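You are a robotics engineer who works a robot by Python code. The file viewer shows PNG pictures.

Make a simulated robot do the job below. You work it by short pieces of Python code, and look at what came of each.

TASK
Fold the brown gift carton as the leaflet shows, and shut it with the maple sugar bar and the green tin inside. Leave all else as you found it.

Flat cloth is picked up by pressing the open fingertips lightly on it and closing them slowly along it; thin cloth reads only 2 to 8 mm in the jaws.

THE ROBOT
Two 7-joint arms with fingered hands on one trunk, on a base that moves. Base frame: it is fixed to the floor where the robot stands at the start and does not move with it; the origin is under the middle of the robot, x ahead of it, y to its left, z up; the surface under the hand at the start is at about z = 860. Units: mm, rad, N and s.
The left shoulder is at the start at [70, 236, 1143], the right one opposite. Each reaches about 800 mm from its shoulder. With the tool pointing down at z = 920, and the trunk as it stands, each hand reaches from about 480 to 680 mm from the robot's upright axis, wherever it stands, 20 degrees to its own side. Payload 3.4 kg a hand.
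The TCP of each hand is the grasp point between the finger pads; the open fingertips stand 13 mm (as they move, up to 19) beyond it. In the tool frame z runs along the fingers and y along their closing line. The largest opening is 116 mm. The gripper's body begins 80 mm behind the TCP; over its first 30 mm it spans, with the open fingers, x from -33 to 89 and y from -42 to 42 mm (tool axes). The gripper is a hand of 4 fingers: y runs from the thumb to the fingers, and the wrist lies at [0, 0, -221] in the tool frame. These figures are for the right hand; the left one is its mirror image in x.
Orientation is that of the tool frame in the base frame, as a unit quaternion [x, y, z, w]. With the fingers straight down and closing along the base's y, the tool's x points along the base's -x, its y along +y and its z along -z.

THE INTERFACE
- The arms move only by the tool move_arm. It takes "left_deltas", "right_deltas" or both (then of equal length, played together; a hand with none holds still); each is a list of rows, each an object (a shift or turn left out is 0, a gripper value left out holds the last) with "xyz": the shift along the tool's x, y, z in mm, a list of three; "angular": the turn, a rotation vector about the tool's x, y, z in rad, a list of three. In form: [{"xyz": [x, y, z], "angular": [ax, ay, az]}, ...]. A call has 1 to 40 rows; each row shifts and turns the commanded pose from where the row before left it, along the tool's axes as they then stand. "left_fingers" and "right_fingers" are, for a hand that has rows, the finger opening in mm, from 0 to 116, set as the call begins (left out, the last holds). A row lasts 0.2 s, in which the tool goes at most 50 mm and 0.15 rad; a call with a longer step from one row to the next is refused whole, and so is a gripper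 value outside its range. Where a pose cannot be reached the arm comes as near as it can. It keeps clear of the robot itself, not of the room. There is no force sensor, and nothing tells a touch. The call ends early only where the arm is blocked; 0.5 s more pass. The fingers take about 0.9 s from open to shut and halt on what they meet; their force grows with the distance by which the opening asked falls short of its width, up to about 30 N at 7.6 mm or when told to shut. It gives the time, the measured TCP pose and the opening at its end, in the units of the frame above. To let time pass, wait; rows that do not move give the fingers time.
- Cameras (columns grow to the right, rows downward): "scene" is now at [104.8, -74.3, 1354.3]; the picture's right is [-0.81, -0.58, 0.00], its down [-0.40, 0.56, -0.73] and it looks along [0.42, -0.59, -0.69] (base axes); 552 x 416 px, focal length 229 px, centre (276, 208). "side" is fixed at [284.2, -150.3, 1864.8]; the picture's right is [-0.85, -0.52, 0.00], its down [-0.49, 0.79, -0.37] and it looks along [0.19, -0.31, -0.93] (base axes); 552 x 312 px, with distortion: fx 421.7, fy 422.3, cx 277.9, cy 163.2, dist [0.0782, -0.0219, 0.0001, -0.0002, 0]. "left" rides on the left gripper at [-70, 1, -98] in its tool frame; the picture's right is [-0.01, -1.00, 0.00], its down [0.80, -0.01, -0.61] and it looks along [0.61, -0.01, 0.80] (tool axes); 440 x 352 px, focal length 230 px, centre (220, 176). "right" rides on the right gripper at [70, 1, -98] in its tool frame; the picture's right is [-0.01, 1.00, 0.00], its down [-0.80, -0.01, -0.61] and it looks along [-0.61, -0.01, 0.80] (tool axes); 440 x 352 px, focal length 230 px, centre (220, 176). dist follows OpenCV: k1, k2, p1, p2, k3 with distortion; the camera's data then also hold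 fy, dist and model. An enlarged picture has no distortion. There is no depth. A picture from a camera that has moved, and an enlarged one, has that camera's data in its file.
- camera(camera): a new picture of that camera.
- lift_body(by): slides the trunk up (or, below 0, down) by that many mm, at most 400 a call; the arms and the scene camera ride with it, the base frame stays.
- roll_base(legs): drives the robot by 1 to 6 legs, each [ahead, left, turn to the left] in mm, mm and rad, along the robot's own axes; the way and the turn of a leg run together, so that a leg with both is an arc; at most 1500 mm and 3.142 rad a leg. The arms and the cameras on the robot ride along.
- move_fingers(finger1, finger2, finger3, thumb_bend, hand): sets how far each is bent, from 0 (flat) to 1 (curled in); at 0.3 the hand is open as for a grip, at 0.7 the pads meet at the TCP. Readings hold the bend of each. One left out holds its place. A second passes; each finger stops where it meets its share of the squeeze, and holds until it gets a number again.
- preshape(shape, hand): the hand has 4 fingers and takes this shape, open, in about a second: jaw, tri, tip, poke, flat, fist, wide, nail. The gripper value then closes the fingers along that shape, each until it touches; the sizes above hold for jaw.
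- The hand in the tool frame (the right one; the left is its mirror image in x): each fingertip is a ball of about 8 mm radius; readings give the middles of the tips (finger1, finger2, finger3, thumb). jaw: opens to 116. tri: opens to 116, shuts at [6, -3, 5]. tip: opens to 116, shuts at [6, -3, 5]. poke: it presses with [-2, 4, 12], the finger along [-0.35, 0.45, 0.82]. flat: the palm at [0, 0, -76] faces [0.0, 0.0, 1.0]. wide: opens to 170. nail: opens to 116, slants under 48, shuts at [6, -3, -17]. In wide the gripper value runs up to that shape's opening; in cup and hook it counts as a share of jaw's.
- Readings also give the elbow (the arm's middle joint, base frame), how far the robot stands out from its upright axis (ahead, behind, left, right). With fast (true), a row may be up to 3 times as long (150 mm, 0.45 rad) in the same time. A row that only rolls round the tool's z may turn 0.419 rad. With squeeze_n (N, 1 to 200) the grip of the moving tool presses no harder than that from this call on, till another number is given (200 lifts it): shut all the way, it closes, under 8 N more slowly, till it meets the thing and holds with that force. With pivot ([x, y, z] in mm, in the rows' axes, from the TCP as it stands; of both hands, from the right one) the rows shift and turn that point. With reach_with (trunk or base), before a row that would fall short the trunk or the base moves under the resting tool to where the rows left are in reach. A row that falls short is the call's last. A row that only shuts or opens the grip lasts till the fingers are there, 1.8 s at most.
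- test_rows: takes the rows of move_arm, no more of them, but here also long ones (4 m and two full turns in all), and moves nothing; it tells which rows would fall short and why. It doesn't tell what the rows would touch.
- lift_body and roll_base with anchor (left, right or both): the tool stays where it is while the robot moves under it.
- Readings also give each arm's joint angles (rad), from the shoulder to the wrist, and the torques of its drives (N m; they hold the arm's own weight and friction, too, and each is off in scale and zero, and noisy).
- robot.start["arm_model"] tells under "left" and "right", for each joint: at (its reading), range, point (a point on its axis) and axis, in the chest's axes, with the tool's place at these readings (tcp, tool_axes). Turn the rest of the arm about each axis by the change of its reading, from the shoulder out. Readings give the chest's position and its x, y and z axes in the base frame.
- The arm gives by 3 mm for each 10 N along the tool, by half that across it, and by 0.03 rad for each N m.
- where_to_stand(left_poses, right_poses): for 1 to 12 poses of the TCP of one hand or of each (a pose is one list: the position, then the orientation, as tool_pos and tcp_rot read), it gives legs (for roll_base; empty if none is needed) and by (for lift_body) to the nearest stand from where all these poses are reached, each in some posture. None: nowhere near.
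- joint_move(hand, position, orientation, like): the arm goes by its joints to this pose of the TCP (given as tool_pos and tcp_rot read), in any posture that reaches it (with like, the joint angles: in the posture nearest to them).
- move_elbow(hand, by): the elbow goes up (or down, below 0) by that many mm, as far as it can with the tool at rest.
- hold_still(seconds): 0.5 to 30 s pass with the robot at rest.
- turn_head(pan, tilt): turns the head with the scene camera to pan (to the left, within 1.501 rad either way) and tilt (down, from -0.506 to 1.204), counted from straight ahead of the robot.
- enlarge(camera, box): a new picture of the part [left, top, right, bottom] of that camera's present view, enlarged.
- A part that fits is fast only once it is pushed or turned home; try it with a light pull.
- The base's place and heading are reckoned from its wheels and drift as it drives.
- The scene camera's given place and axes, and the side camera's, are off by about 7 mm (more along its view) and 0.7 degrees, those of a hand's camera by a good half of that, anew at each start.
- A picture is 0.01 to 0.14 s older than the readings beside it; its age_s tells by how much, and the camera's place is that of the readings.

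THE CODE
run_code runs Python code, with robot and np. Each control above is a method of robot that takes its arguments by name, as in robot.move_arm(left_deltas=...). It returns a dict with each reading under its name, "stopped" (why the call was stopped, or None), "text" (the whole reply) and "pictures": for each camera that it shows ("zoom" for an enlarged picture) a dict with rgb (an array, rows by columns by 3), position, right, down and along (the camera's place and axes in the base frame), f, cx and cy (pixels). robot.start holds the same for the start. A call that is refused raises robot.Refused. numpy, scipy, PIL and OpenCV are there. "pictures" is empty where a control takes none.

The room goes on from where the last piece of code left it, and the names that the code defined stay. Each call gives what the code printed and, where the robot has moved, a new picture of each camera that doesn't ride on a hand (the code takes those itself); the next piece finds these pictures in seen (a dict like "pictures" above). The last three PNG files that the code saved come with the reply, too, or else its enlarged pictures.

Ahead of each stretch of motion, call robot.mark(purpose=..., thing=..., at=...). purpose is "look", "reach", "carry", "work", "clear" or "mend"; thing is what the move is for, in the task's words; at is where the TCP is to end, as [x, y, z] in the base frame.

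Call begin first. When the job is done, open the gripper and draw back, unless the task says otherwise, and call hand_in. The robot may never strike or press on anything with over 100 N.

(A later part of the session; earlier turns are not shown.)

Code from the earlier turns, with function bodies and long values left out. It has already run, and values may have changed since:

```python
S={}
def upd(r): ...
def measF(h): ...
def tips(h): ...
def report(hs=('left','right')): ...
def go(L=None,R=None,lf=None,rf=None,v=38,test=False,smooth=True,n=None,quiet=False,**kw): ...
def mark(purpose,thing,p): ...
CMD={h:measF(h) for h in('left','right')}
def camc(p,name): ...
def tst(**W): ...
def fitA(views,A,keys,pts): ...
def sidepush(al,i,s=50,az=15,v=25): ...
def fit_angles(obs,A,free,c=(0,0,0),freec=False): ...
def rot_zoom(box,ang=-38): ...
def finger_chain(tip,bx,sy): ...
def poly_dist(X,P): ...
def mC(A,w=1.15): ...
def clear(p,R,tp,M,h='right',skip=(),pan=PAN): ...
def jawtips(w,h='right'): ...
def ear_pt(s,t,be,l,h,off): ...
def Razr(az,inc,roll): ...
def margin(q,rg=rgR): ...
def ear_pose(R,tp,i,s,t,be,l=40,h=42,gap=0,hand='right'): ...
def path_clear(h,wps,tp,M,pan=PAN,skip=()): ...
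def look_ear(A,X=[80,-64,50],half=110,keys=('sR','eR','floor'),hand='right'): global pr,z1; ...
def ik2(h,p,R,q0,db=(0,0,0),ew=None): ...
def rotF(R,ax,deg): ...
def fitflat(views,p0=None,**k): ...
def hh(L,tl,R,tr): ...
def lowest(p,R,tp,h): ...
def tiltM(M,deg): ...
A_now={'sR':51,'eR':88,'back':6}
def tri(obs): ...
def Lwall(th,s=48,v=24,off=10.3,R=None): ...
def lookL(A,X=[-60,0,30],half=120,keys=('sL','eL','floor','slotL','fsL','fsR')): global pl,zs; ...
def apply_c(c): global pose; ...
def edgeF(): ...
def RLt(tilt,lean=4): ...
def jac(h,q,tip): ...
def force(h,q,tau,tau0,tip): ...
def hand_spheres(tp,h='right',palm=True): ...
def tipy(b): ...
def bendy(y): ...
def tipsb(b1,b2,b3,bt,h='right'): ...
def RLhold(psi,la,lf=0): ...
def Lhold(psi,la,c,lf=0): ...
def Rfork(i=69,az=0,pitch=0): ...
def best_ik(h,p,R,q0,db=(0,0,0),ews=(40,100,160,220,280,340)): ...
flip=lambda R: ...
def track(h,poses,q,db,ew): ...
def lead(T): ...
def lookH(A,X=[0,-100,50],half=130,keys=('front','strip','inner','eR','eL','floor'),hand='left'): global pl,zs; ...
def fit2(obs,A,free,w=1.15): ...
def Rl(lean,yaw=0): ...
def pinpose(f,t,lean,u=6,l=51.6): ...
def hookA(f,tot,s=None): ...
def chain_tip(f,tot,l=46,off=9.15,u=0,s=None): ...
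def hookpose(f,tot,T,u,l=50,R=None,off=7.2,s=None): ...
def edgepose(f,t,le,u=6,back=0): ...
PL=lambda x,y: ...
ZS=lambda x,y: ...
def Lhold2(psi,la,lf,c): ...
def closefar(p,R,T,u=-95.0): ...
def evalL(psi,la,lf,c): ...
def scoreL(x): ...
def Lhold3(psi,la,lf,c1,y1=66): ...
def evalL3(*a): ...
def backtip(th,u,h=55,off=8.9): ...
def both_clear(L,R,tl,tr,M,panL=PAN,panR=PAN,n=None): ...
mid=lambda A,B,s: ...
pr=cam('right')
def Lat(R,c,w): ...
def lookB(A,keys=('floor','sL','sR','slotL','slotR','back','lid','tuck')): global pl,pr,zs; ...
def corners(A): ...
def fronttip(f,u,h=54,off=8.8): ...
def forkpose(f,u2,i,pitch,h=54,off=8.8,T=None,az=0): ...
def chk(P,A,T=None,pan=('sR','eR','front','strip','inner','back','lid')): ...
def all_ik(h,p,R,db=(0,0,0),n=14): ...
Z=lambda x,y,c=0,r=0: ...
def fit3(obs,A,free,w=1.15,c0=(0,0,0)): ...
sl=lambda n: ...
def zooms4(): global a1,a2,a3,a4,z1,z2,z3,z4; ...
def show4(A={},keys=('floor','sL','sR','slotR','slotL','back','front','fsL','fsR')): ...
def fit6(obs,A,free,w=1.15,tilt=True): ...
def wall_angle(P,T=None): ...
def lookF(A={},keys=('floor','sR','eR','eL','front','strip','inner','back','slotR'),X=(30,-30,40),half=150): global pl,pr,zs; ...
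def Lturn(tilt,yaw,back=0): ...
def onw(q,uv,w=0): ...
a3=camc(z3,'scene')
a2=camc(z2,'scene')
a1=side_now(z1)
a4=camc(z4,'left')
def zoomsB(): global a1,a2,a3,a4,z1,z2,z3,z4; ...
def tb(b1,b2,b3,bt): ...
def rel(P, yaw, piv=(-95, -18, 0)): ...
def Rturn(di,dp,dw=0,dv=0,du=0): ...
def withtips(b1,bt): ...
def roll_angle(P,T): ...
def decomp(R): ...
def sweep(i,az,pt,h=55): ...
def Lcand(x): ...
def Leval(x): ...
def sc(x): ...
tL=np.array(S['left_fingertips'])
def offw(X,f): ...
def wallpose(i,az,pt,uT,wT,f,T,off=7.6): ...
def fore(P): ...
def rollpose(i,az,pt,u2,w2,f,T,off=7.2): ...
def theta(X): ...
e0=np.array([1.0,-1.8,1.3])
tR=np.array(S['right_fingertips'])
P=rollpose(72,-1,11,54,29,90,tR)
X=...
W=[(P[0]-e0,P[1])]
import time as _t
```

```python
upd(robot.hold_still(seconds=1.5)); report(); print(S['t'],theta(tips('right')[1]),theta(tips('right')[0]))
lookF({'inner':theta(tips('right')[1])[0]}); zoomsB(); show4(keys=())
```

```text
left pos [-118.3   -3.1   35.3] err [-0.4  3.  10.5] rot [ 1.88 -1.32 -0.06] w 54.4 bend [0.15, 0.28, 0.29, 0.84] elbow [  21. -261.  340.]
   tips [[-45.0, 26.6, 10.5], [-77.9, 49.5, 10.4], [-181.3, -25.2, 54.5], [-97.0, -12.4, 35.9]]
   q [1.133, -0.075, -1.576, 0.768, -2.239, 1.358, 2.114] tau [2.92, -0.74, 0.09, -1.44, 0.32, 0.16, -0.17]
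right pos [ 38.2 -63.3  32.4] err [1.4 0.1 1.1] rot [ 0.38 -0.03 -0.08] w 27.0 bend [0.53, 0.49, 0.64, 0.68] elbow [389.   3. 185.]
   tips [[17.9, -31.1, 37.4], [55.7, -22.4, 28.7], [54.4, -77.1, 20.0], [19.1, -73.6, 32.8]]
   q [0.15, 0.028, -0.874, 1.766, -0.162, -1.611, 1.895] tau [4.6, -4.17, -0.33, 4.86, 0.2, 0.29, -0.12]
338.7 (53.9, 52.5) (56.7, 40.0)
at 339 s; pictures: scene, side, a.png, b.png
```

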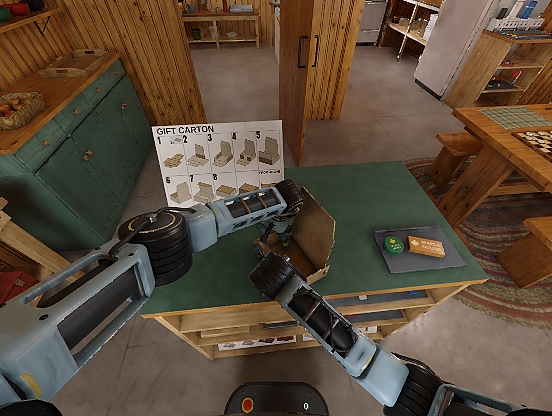

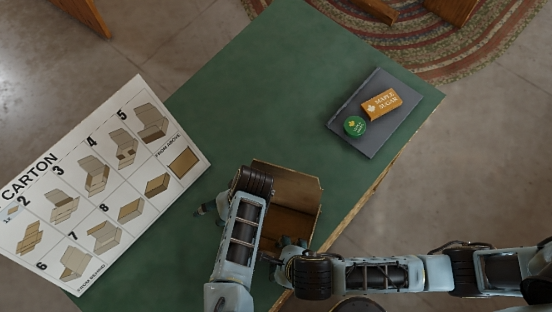

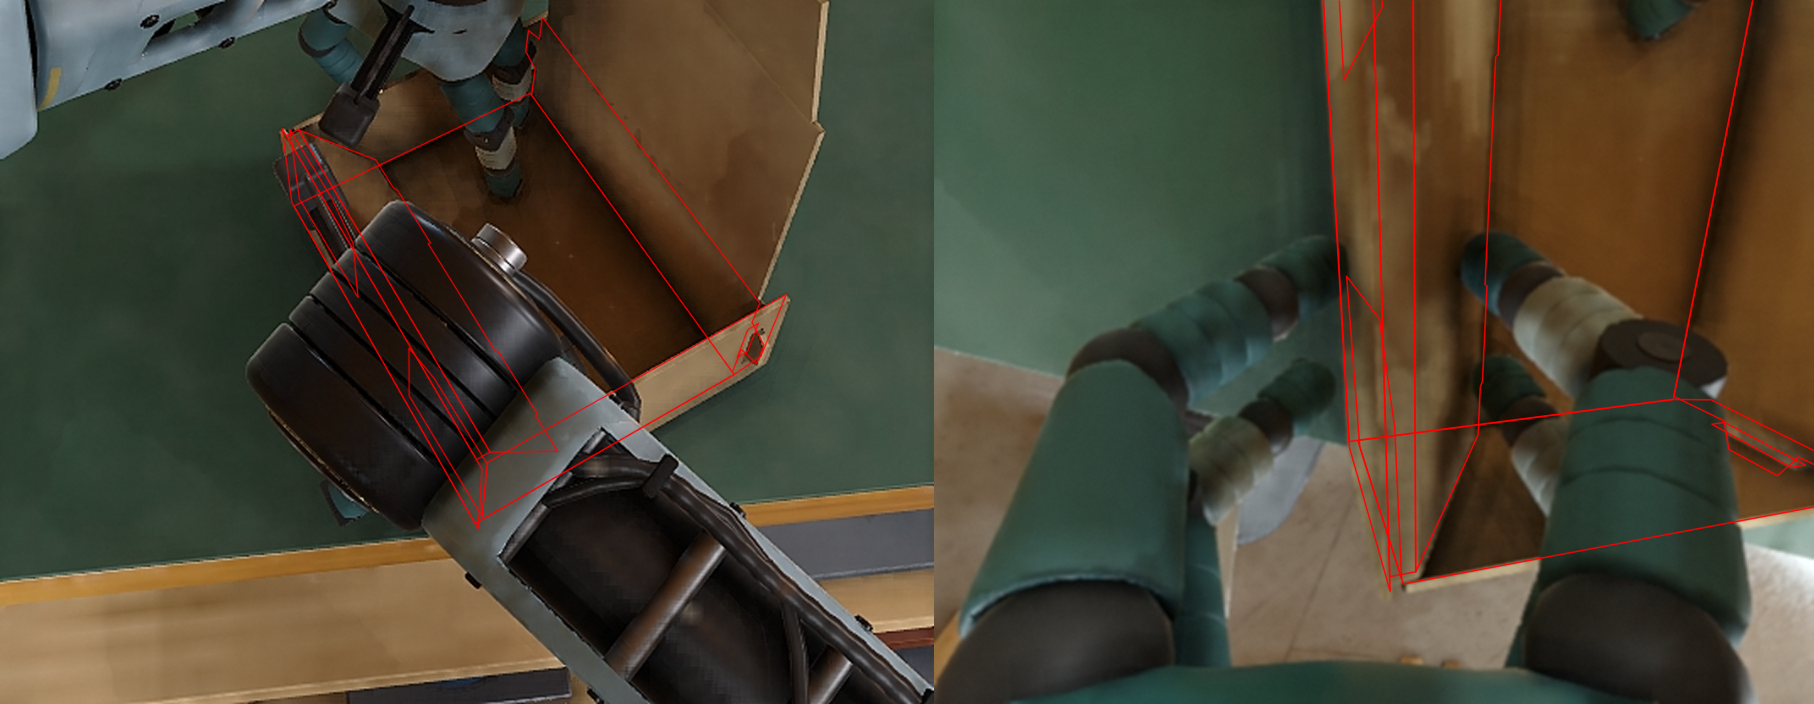

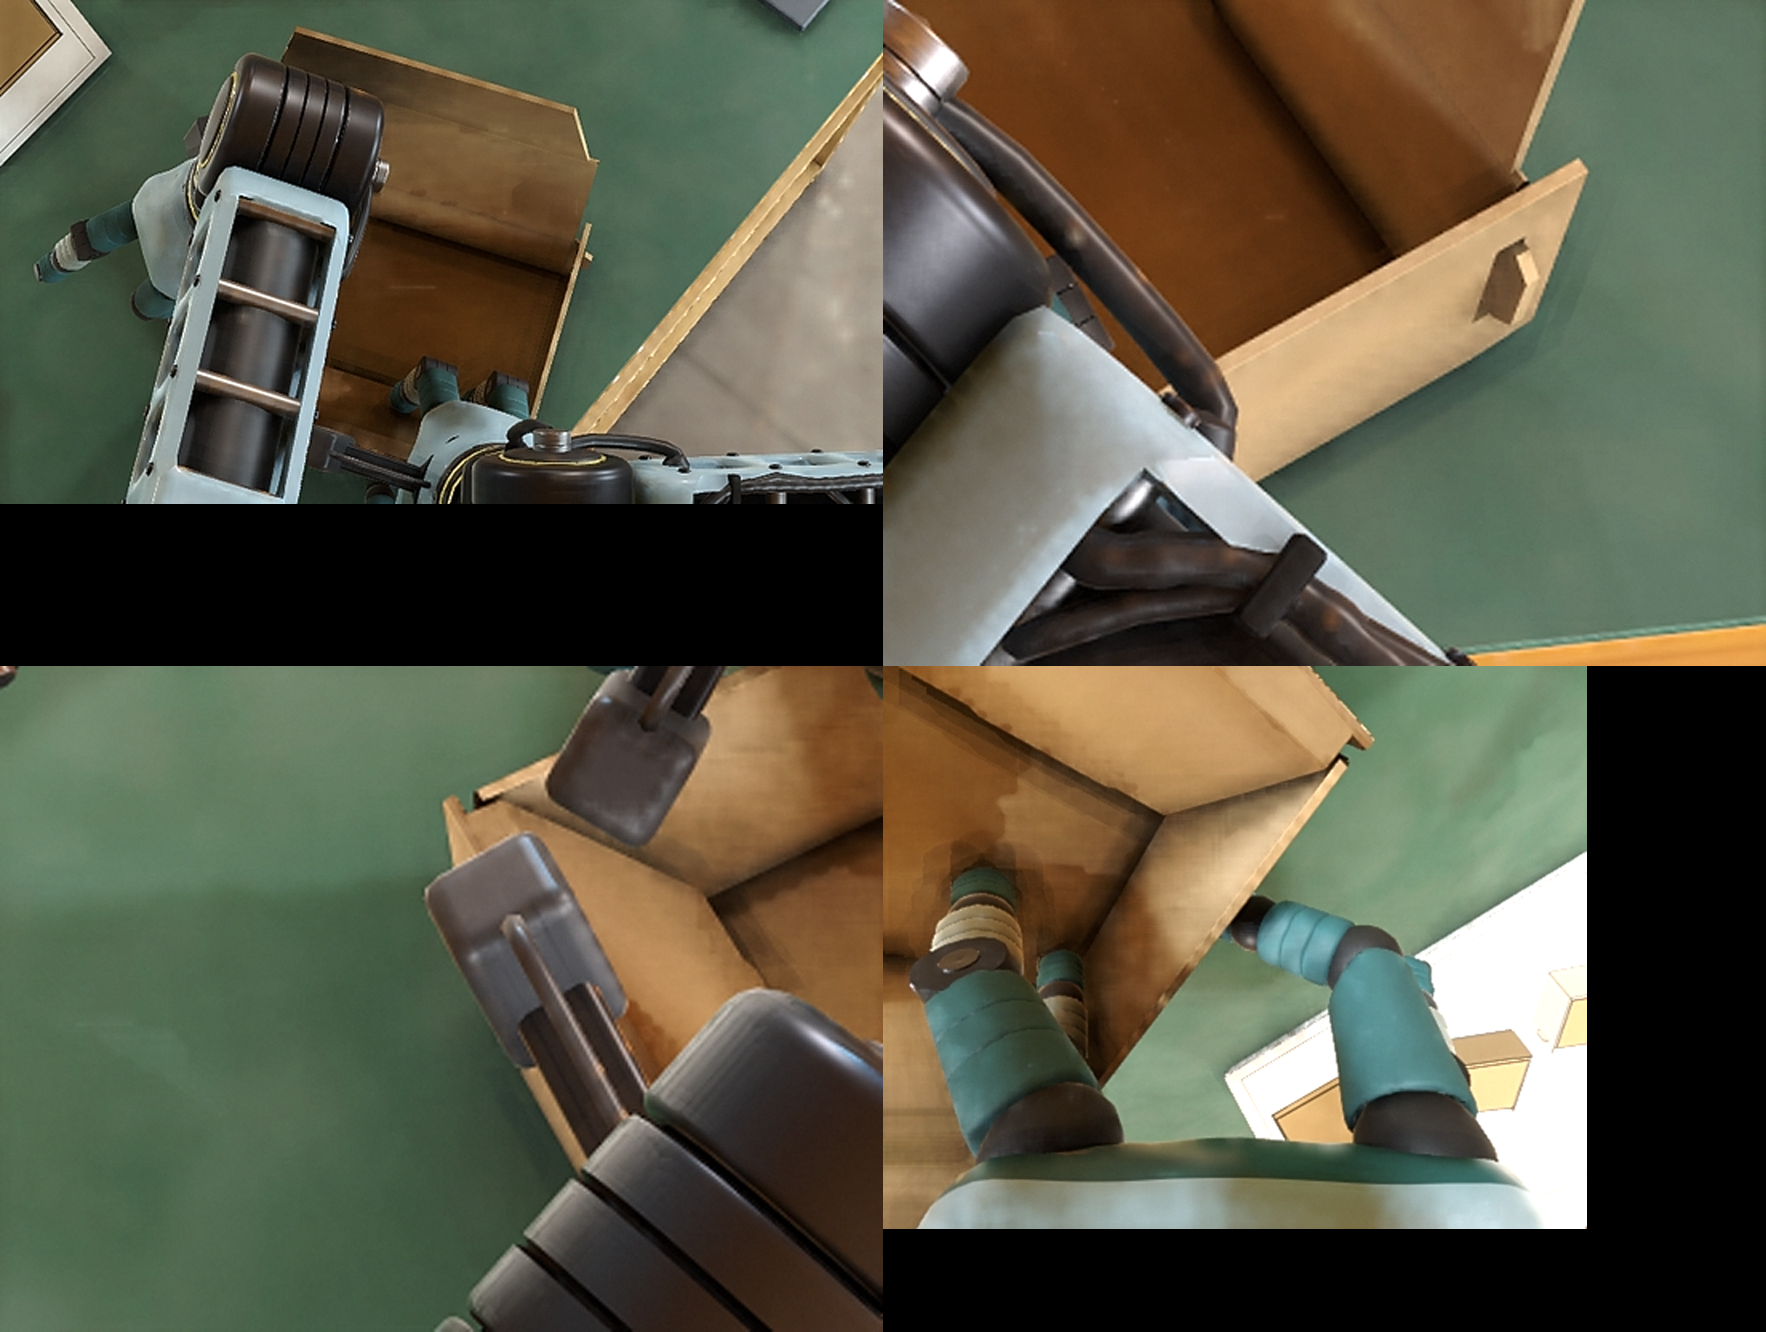

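```python
upd(robot.move_fingers(thumb_bend=.8,finger3=.8,hand='right')); report(); print(S['t'],theta(tips('right')[1]),theta(tips('right')[0]))
lookF({'inner':theta(tips('right')[1])[0]}); zoomsB(); show4(keys=())
```

```text
left pos [-118.4   -2.7   35.5] err [-0.5  3.4 10.7] rot [ 1.91 -1.39  0.46] w 56.0 bend [0.13, 0.27, 0.29, 0.84] elbow [  22. -257.  338.]
   tips [[-45.0, 27.8, 11.1], [-78.3, 51.3, 11.4], [-181.2, -25.4, 54.6], [-97.1, -11.9, 36.1]]
   q [1.134, -0.084, -1.573, 0.754, -2.236, 1.358, 2.112] tau [1.89, 0.04, -0.21, -0.94, 0.34, 1.06, -0.45]
right pos [ 39.1 -66.2  29.8] err [ 2.3 -2.8 -1.5] rot [ 0.35 -0.13 -0.2 ] w 17.4 bend [0.53, 0.49, 0.76, 0.76] elbow [385.   1. 187.]
   tips [[19.3, -34.3, 34.5], [56.7, -25.3, 26.1], [57.9, -65.2, 26.7], [21.6, -66.6, 34.0]]
   q [0.145, 0.026, -0.878, 1.765, -0.164, -1.611, 1.901] tau [8.68, -3.34, 2.58, 6.96, -1.64, 1.1, -0.24]
339.6 (58.2, 52.3) (62.7, 39.9)
at 340 s; pictures: scene, side, a.png, b.png
```

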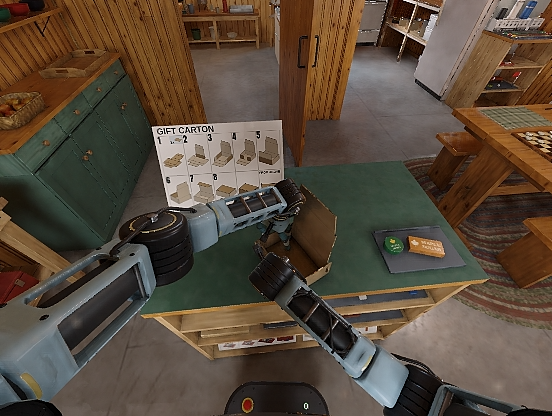

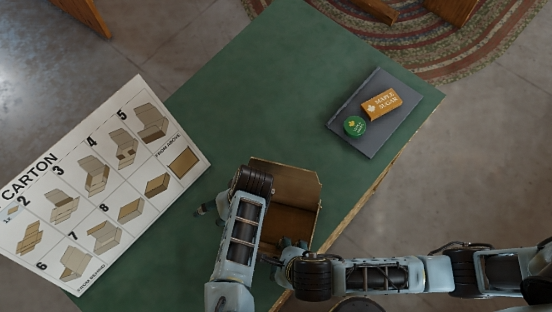

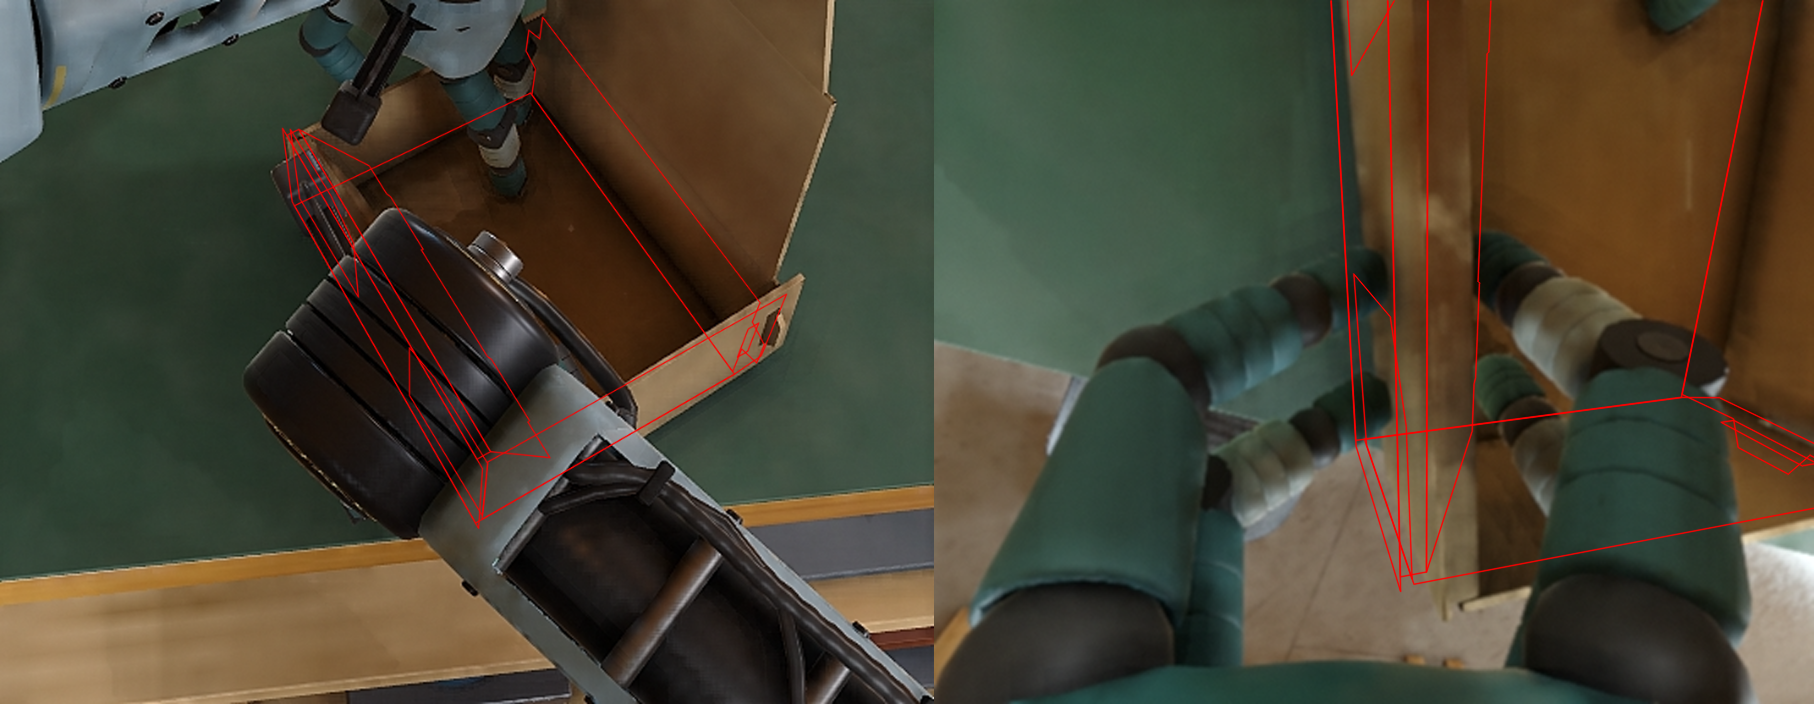

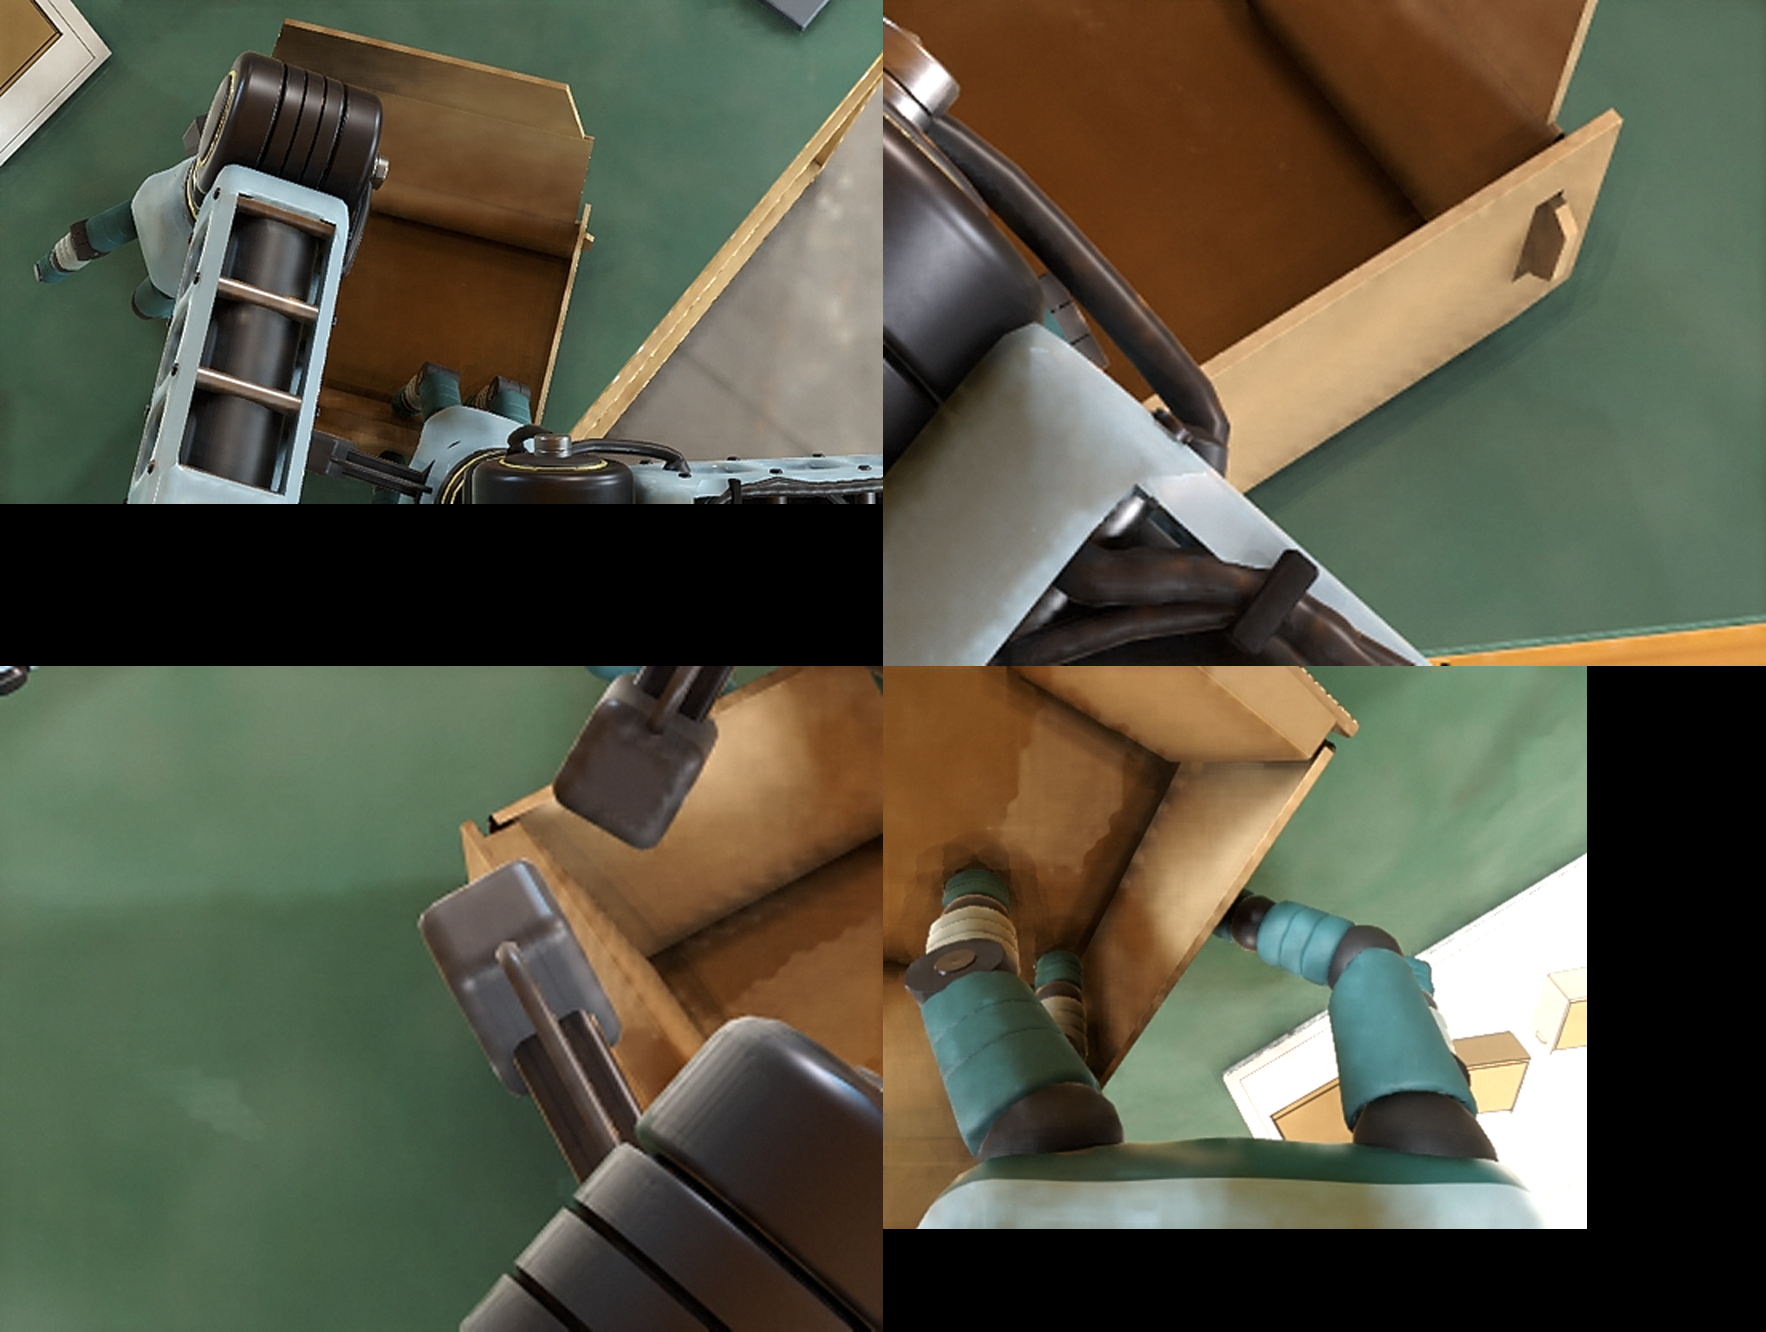

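```python
obs=[(a2,('sR',2),Z(1617,115,1,0)),
 (a3,('front',1),Z(467,824,0,1)),(a3,('sL',1),Z(493,820,0,1)),(a3,('inner',1),Z(648,962,0,1)),
 (a1,('sR',2),Z(587,206,0,0)),(a1,('lid',2),Z(593,138,0,0)),(a1,('tuck',2),Z(569,88,0,0)),(a1,('tuck',1),Z(286,21,0,0)),
 (a4,('sL',1),Z(1330,746,1,1)),(a4,('inner',1),Z(1180,762,1,1)),(a4,('front',1),Z(1355,728,1,1)),(a4,('inner',0),Z(1310,756,1,1)),
 (camc(pr,'right'),('front',2),PL(1446,617)),(camc(pr,'right'),('sR',1),PL(1461,607)),(camc(pr,'right'),('inner',11),PL(1474,597))]
x,MM=fit6(obs,{**A_now,'inner':70},['front','strip','inner','back','sL','sR'],tilt=False)
x,MM=fit6(obs,{**A_now,'inner':70},['front','strip','inner','back','sL','sR'],tilt=True)
```

```text
{'front': 89.9, 'strip': 79.2, 'inner': 80.8, 'back': 88.0, 'sL': 89.7, 'sR': 87.4} [ 0.   6.  -3.5  0.   0.   0. ] res [ 0.3 -0.  -0.4 -0.8 -0.8 -0.1 -1.6 -1.8  1.6 -2.5  2.5  0.2  2.8 -0.1  2.7  0.7  0.2 -1.3 -0.2  0.1 -0.9  0.1  1.3 -1.3  0.6 -5.8  0.  -3.7 -0.1 -4.6]
{'front': 89.5, 'strip': 84.6, 'inner': 73.9, 'back': 89.0, 'sL': 89.9, 'sR': 89.3} [ 2.8  3.7 -2.6 -1.6 -1.7  1. ] res [-1.1  0.1 -0.3 -1.2 -0.3 -0.5 -0.2 -0.6  1.1 -1.2  0.5  0.7 -0.5 -0.5  0.1  0.  -0.2 -0.5 -2.3 -0.6 -0.8  0.6  1.  -1.   0.2 -0.2  0.2 -0.2 -0.3 -0. ]
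at 340 s; pictures: none, as the robot has not moved
```

```python
apply_c((1.5,5.0,-3.0))
RR=measF('right'); tR=np.array(S['right_fingertips']); LL=measF('left'); tL=np.array(S['left_fingertips'])
print(decomp(RR[1]),tips('right').round(1).tolist(),tR.tolist(),edgeF())
P=rollpose(71,-1,8,53,17,90,tR,off=6.6); X=P[0]+tR@P[1].T; print(theta(X[1]),theta(X[0]),P[0].round(1),CMD['right'][0].round(1))
chk(P,{'inner':theta(X[1])[0]},tR,pan=('sR','front','strip','inner'))
W=[(P[0]-np.array([1.2,-1,1.0]),P[1])]
print(tst(R=W))
```

```text
[72.8 -4.1 11.4] [[15.7, -40.2, 34.5], [53.6, -33.2, 26.1], [52.7, -73.0, 26.7], [16.3, -72.5, 34.0]] [[19.0, 31.8, 7.9], [-19.6, 39.7, 6.0], [-18.9, 0.8, -2.7], [18.0, 0.1, 1.4]] (np.float64(121.03178232692056), np.float64(0.4934494724256456))
(70.5, 54.9) (77.2, 42.2) [ 35.7 -74.5  23.5] [ 31.6 -70.2  31.3]
{'sR': (5.9, '2p0.3'), 'front': (-2.5, '3d0.0'), 'strip': (10.9, '2p0.5'), 'inner': (-5.0, '1d0.0')} hh 25.4 [[16.0, -42.0, 27.0], [53.0, -34.0, 17.0], [54.0, -74.0, 20.0], [18.0, -75.0, 28.0]]
every row is in reach
at 340 s; pictures: scene, side
```

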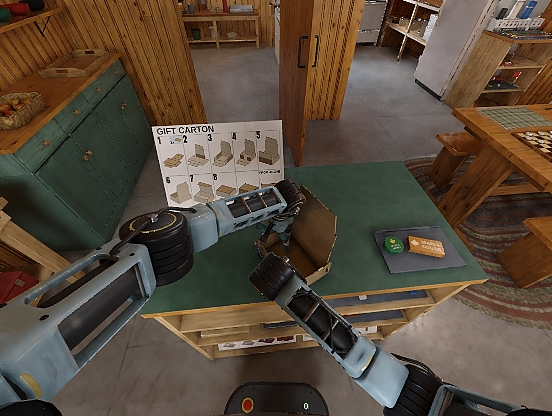

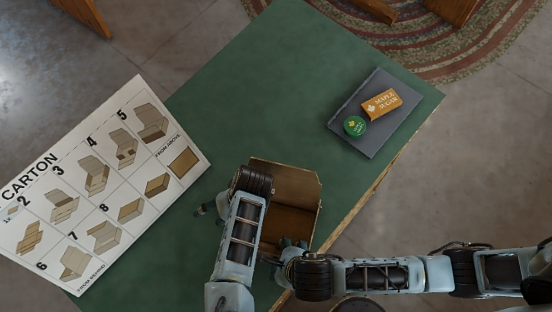

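```python
W=[(P[0]-np.array([1.2,-2,1.0]),P[1])]
mark('work','brown gift carton: inner front wall',W[-1][0])
go(R=W,n=4)
upd(robot.move_fingers(finger1=.8,finger2=.8,hand='right')); report(); print(S['t'],theta(tips('right')[1]),theta(tips('right')[0]))
lookF({'inner':theta(tips('right')[1])[0]}); zoomsB(); show4(keys=())
```

```text
t 341.0 4 rows
right pos [ 35.9 -75.3  25.8] err [ 1.4 -2.8  3.4] rot [ 0.53  0.58 -0.53] w 18.7 bend [0.51, 0.49, 0.77, 0.76] elbow [396. -17. 183.]
   tips [[16.0, -41.1, 29.5], [52.7, -36.8, 19.1], [55.4, -73.4, 23.5], [18.5, -74.7, 32.1]]
   q [0.117, 0.068, -0.857, 1.801, -0.108, -1.541, 1.859] tau [3.82, -0.79, 0.93, 2.3, -0.04, -0.21, -0.28]
left pos [-120.4   -2.3   33.9] err [-0.6  2.5  9.1] rot [ 2.07 -0.95  0.34] w 55.3 bend [0.14, 0.27, 0.29, 0.84] elbow [  11. -263.  338.]
   tips [[-46.2, 23.7, 9.4], [-78.5, 49.3, 9.8], [-184.2, -21.7, 53.5], [-99.6, -12.6, 34.3]]
   q [1.133, -0.08, -1.576, 0.763, -2.241, 1.356, 2.121] tau [2.27, -0.13, -0.3, -1.27, 0.29, 1.0, -0.37]
right pos [ 36.3 -74.2  27.2] err [ 1.8 -1.7  4.8] rot [ 0.65  0.44 -0.44] w 18.3 bend [0.52, 0.5, 0.76, 0.76] elbow [396. -17. 183.]
   tips [[17.0, -40.5, 31.1], [53.4, -36.2, 21.0], [55.9, -72.2, 25.0], [18.9, -73.6, 33.5]]
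   q [0.12, 0.068, -0.857, 1.799, -0.106, -1.545, 1.857] tau [3.36, -1.73, 0.23, 2.2, 0.16, -0.21, -0.21]
341.9 (71.7, 50.1) (73.0, 39.1)
at 342 s; pictures: scene, side, a.png, b.png
```

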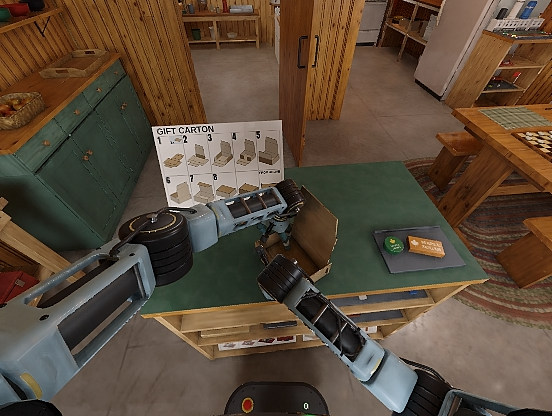

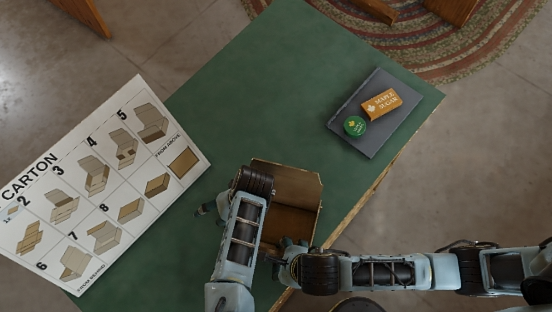

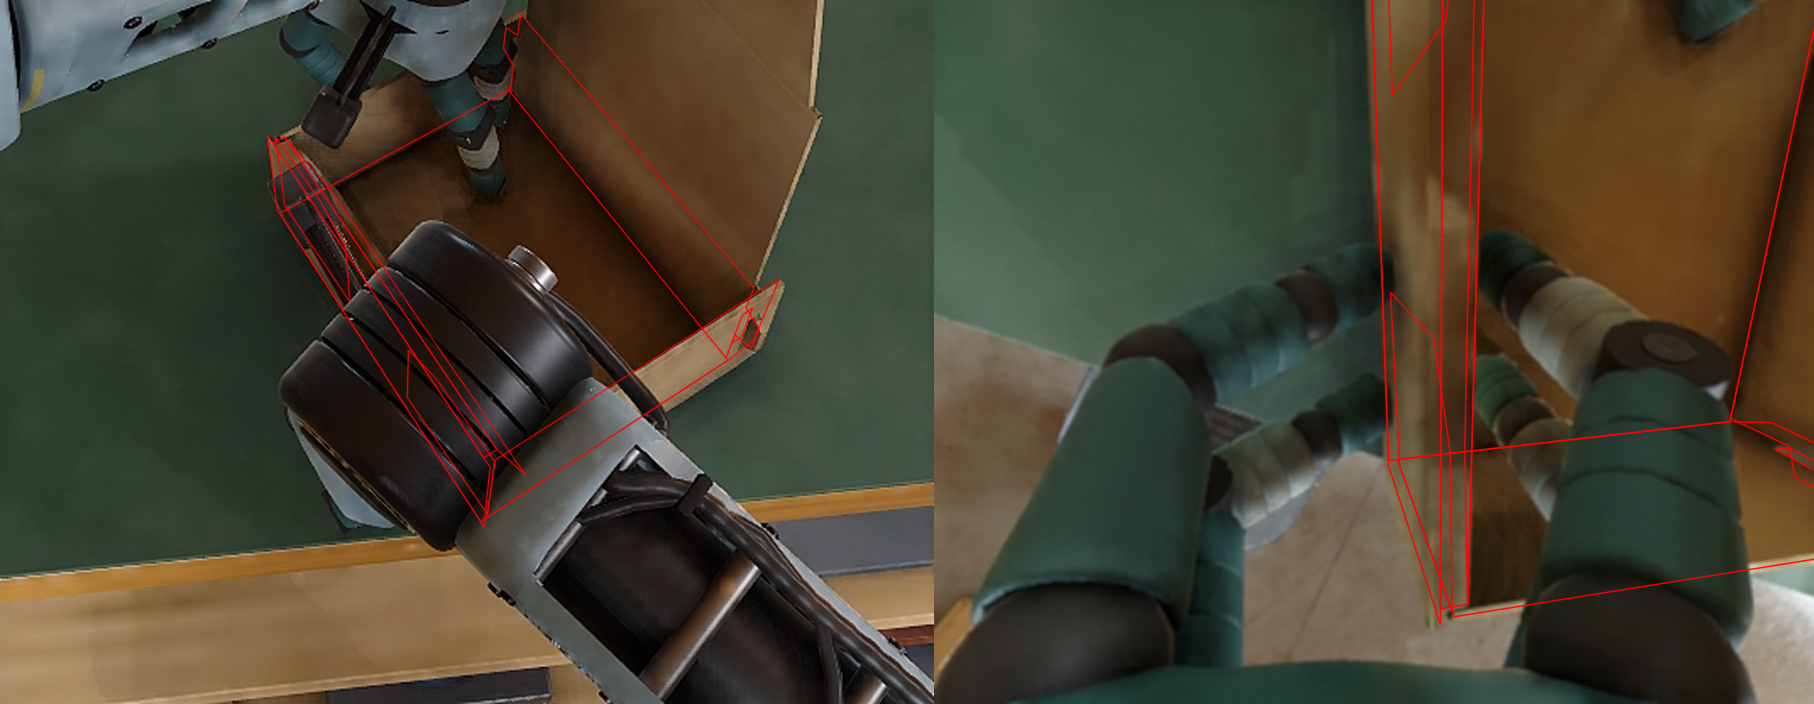

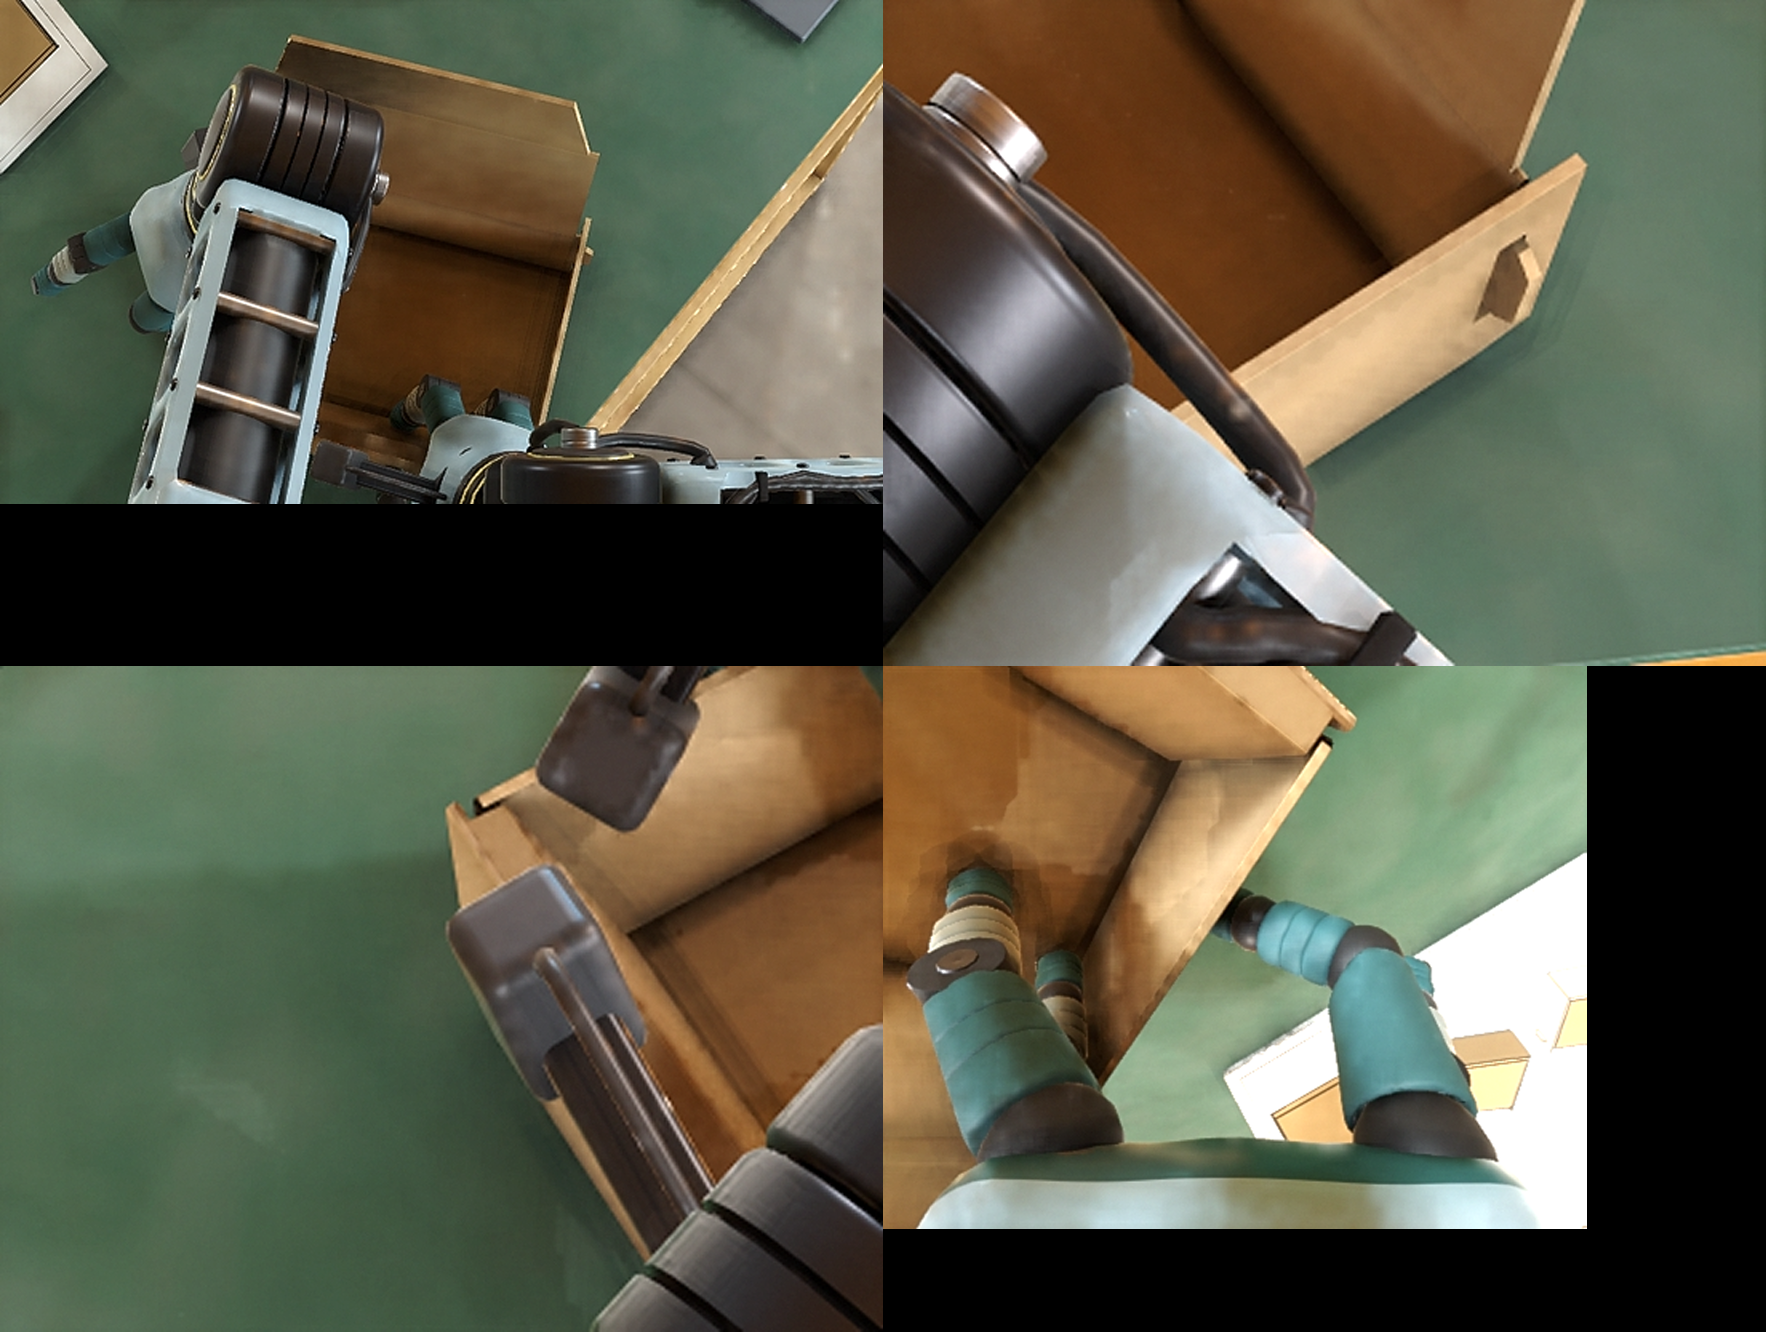

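```python
RR=measF('right'); print(RR[0],decomp(RR[1]))
P=(np.array([35.5,-62,25.0]),Rfork(72,-0.5,4))
chk(P,{'inner':90},np.array(jawtips(8.4)),pan=('sR','front','strip','inner'))
W=[(P[0]-np.array([1,-.5,1.0]),P[1])]
print(tst(R=W))
mark('work','brown gift carton: inner front wall',W[-1][0])
go(R=W,n=3,rf=0,squeeze_n=200); report(['left']); print(theta(tips('right')[1]),theta(tips('right')[0]))
lookF({'inner':85}); zoomsB(); show4(keys=())
```

```text
[ 36.336 -74.162  27.223] [70.6 -1.5  8.6]
{'sR': (7.3, '2p0.5'), 'front': (-2.4, '3d0.0'), 'strip': (18.3, '2p0.5'), 'inner': (1.8, '1d0.0')} hh 14.1 [[16.0, -50.0, 27.0], [52.0, -49.0, 15.0], [52.0, -74.0, 14.0], [16.0, -74.0, 25.0]]
every row is in reach
t 343.0 3 rows
right pos [ 37.5 -67.1  25.8] err [ 3.  -5.6  1.8] rot [0.3  0.19 0.19] w 11.0 bend [0.62, 0.62, 0.76, 0.77] elbow [395. -10. 184.]
   tips [[18.4, -48.9, 30.3], [54.9, -45.5, 18.9], [56.8, -65.4, 22.5], [20.0, -66.4, 31.7]]
   q [0.12, 0.084, -0.791, 1.812, 0.002, -1.545, 1.799] tau [8.11, 0.42, 4.92, 4.22, -1.94, 0.76, -0.14]
left pos [-120.8   -2.9   34.5] err [-1.   1.9  9.7] rot [ 2.15 -0.91  0.81] w 55.4 bend [0.14, 0.26, 0.29, 0.84] elbow [   7. -264.  340.]
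   tips [[-46.8, 25.0, 9.5], [-77.7, 49.4, 10.5], [-184.4, -22.8, 54.1], [-99.9, -13.0, 34.8]]
   q [1.133, -0.086, -1.574, 0.75, -2.241, 1.354, 2.122] tau [1.61, -0.25, -0.83, -0.22, 0.45, 1.86, -0.6]
(82.8, 48.4) (85.7, 36.2)
at 343 s; pictures: scene, side, a.png, b.png
```

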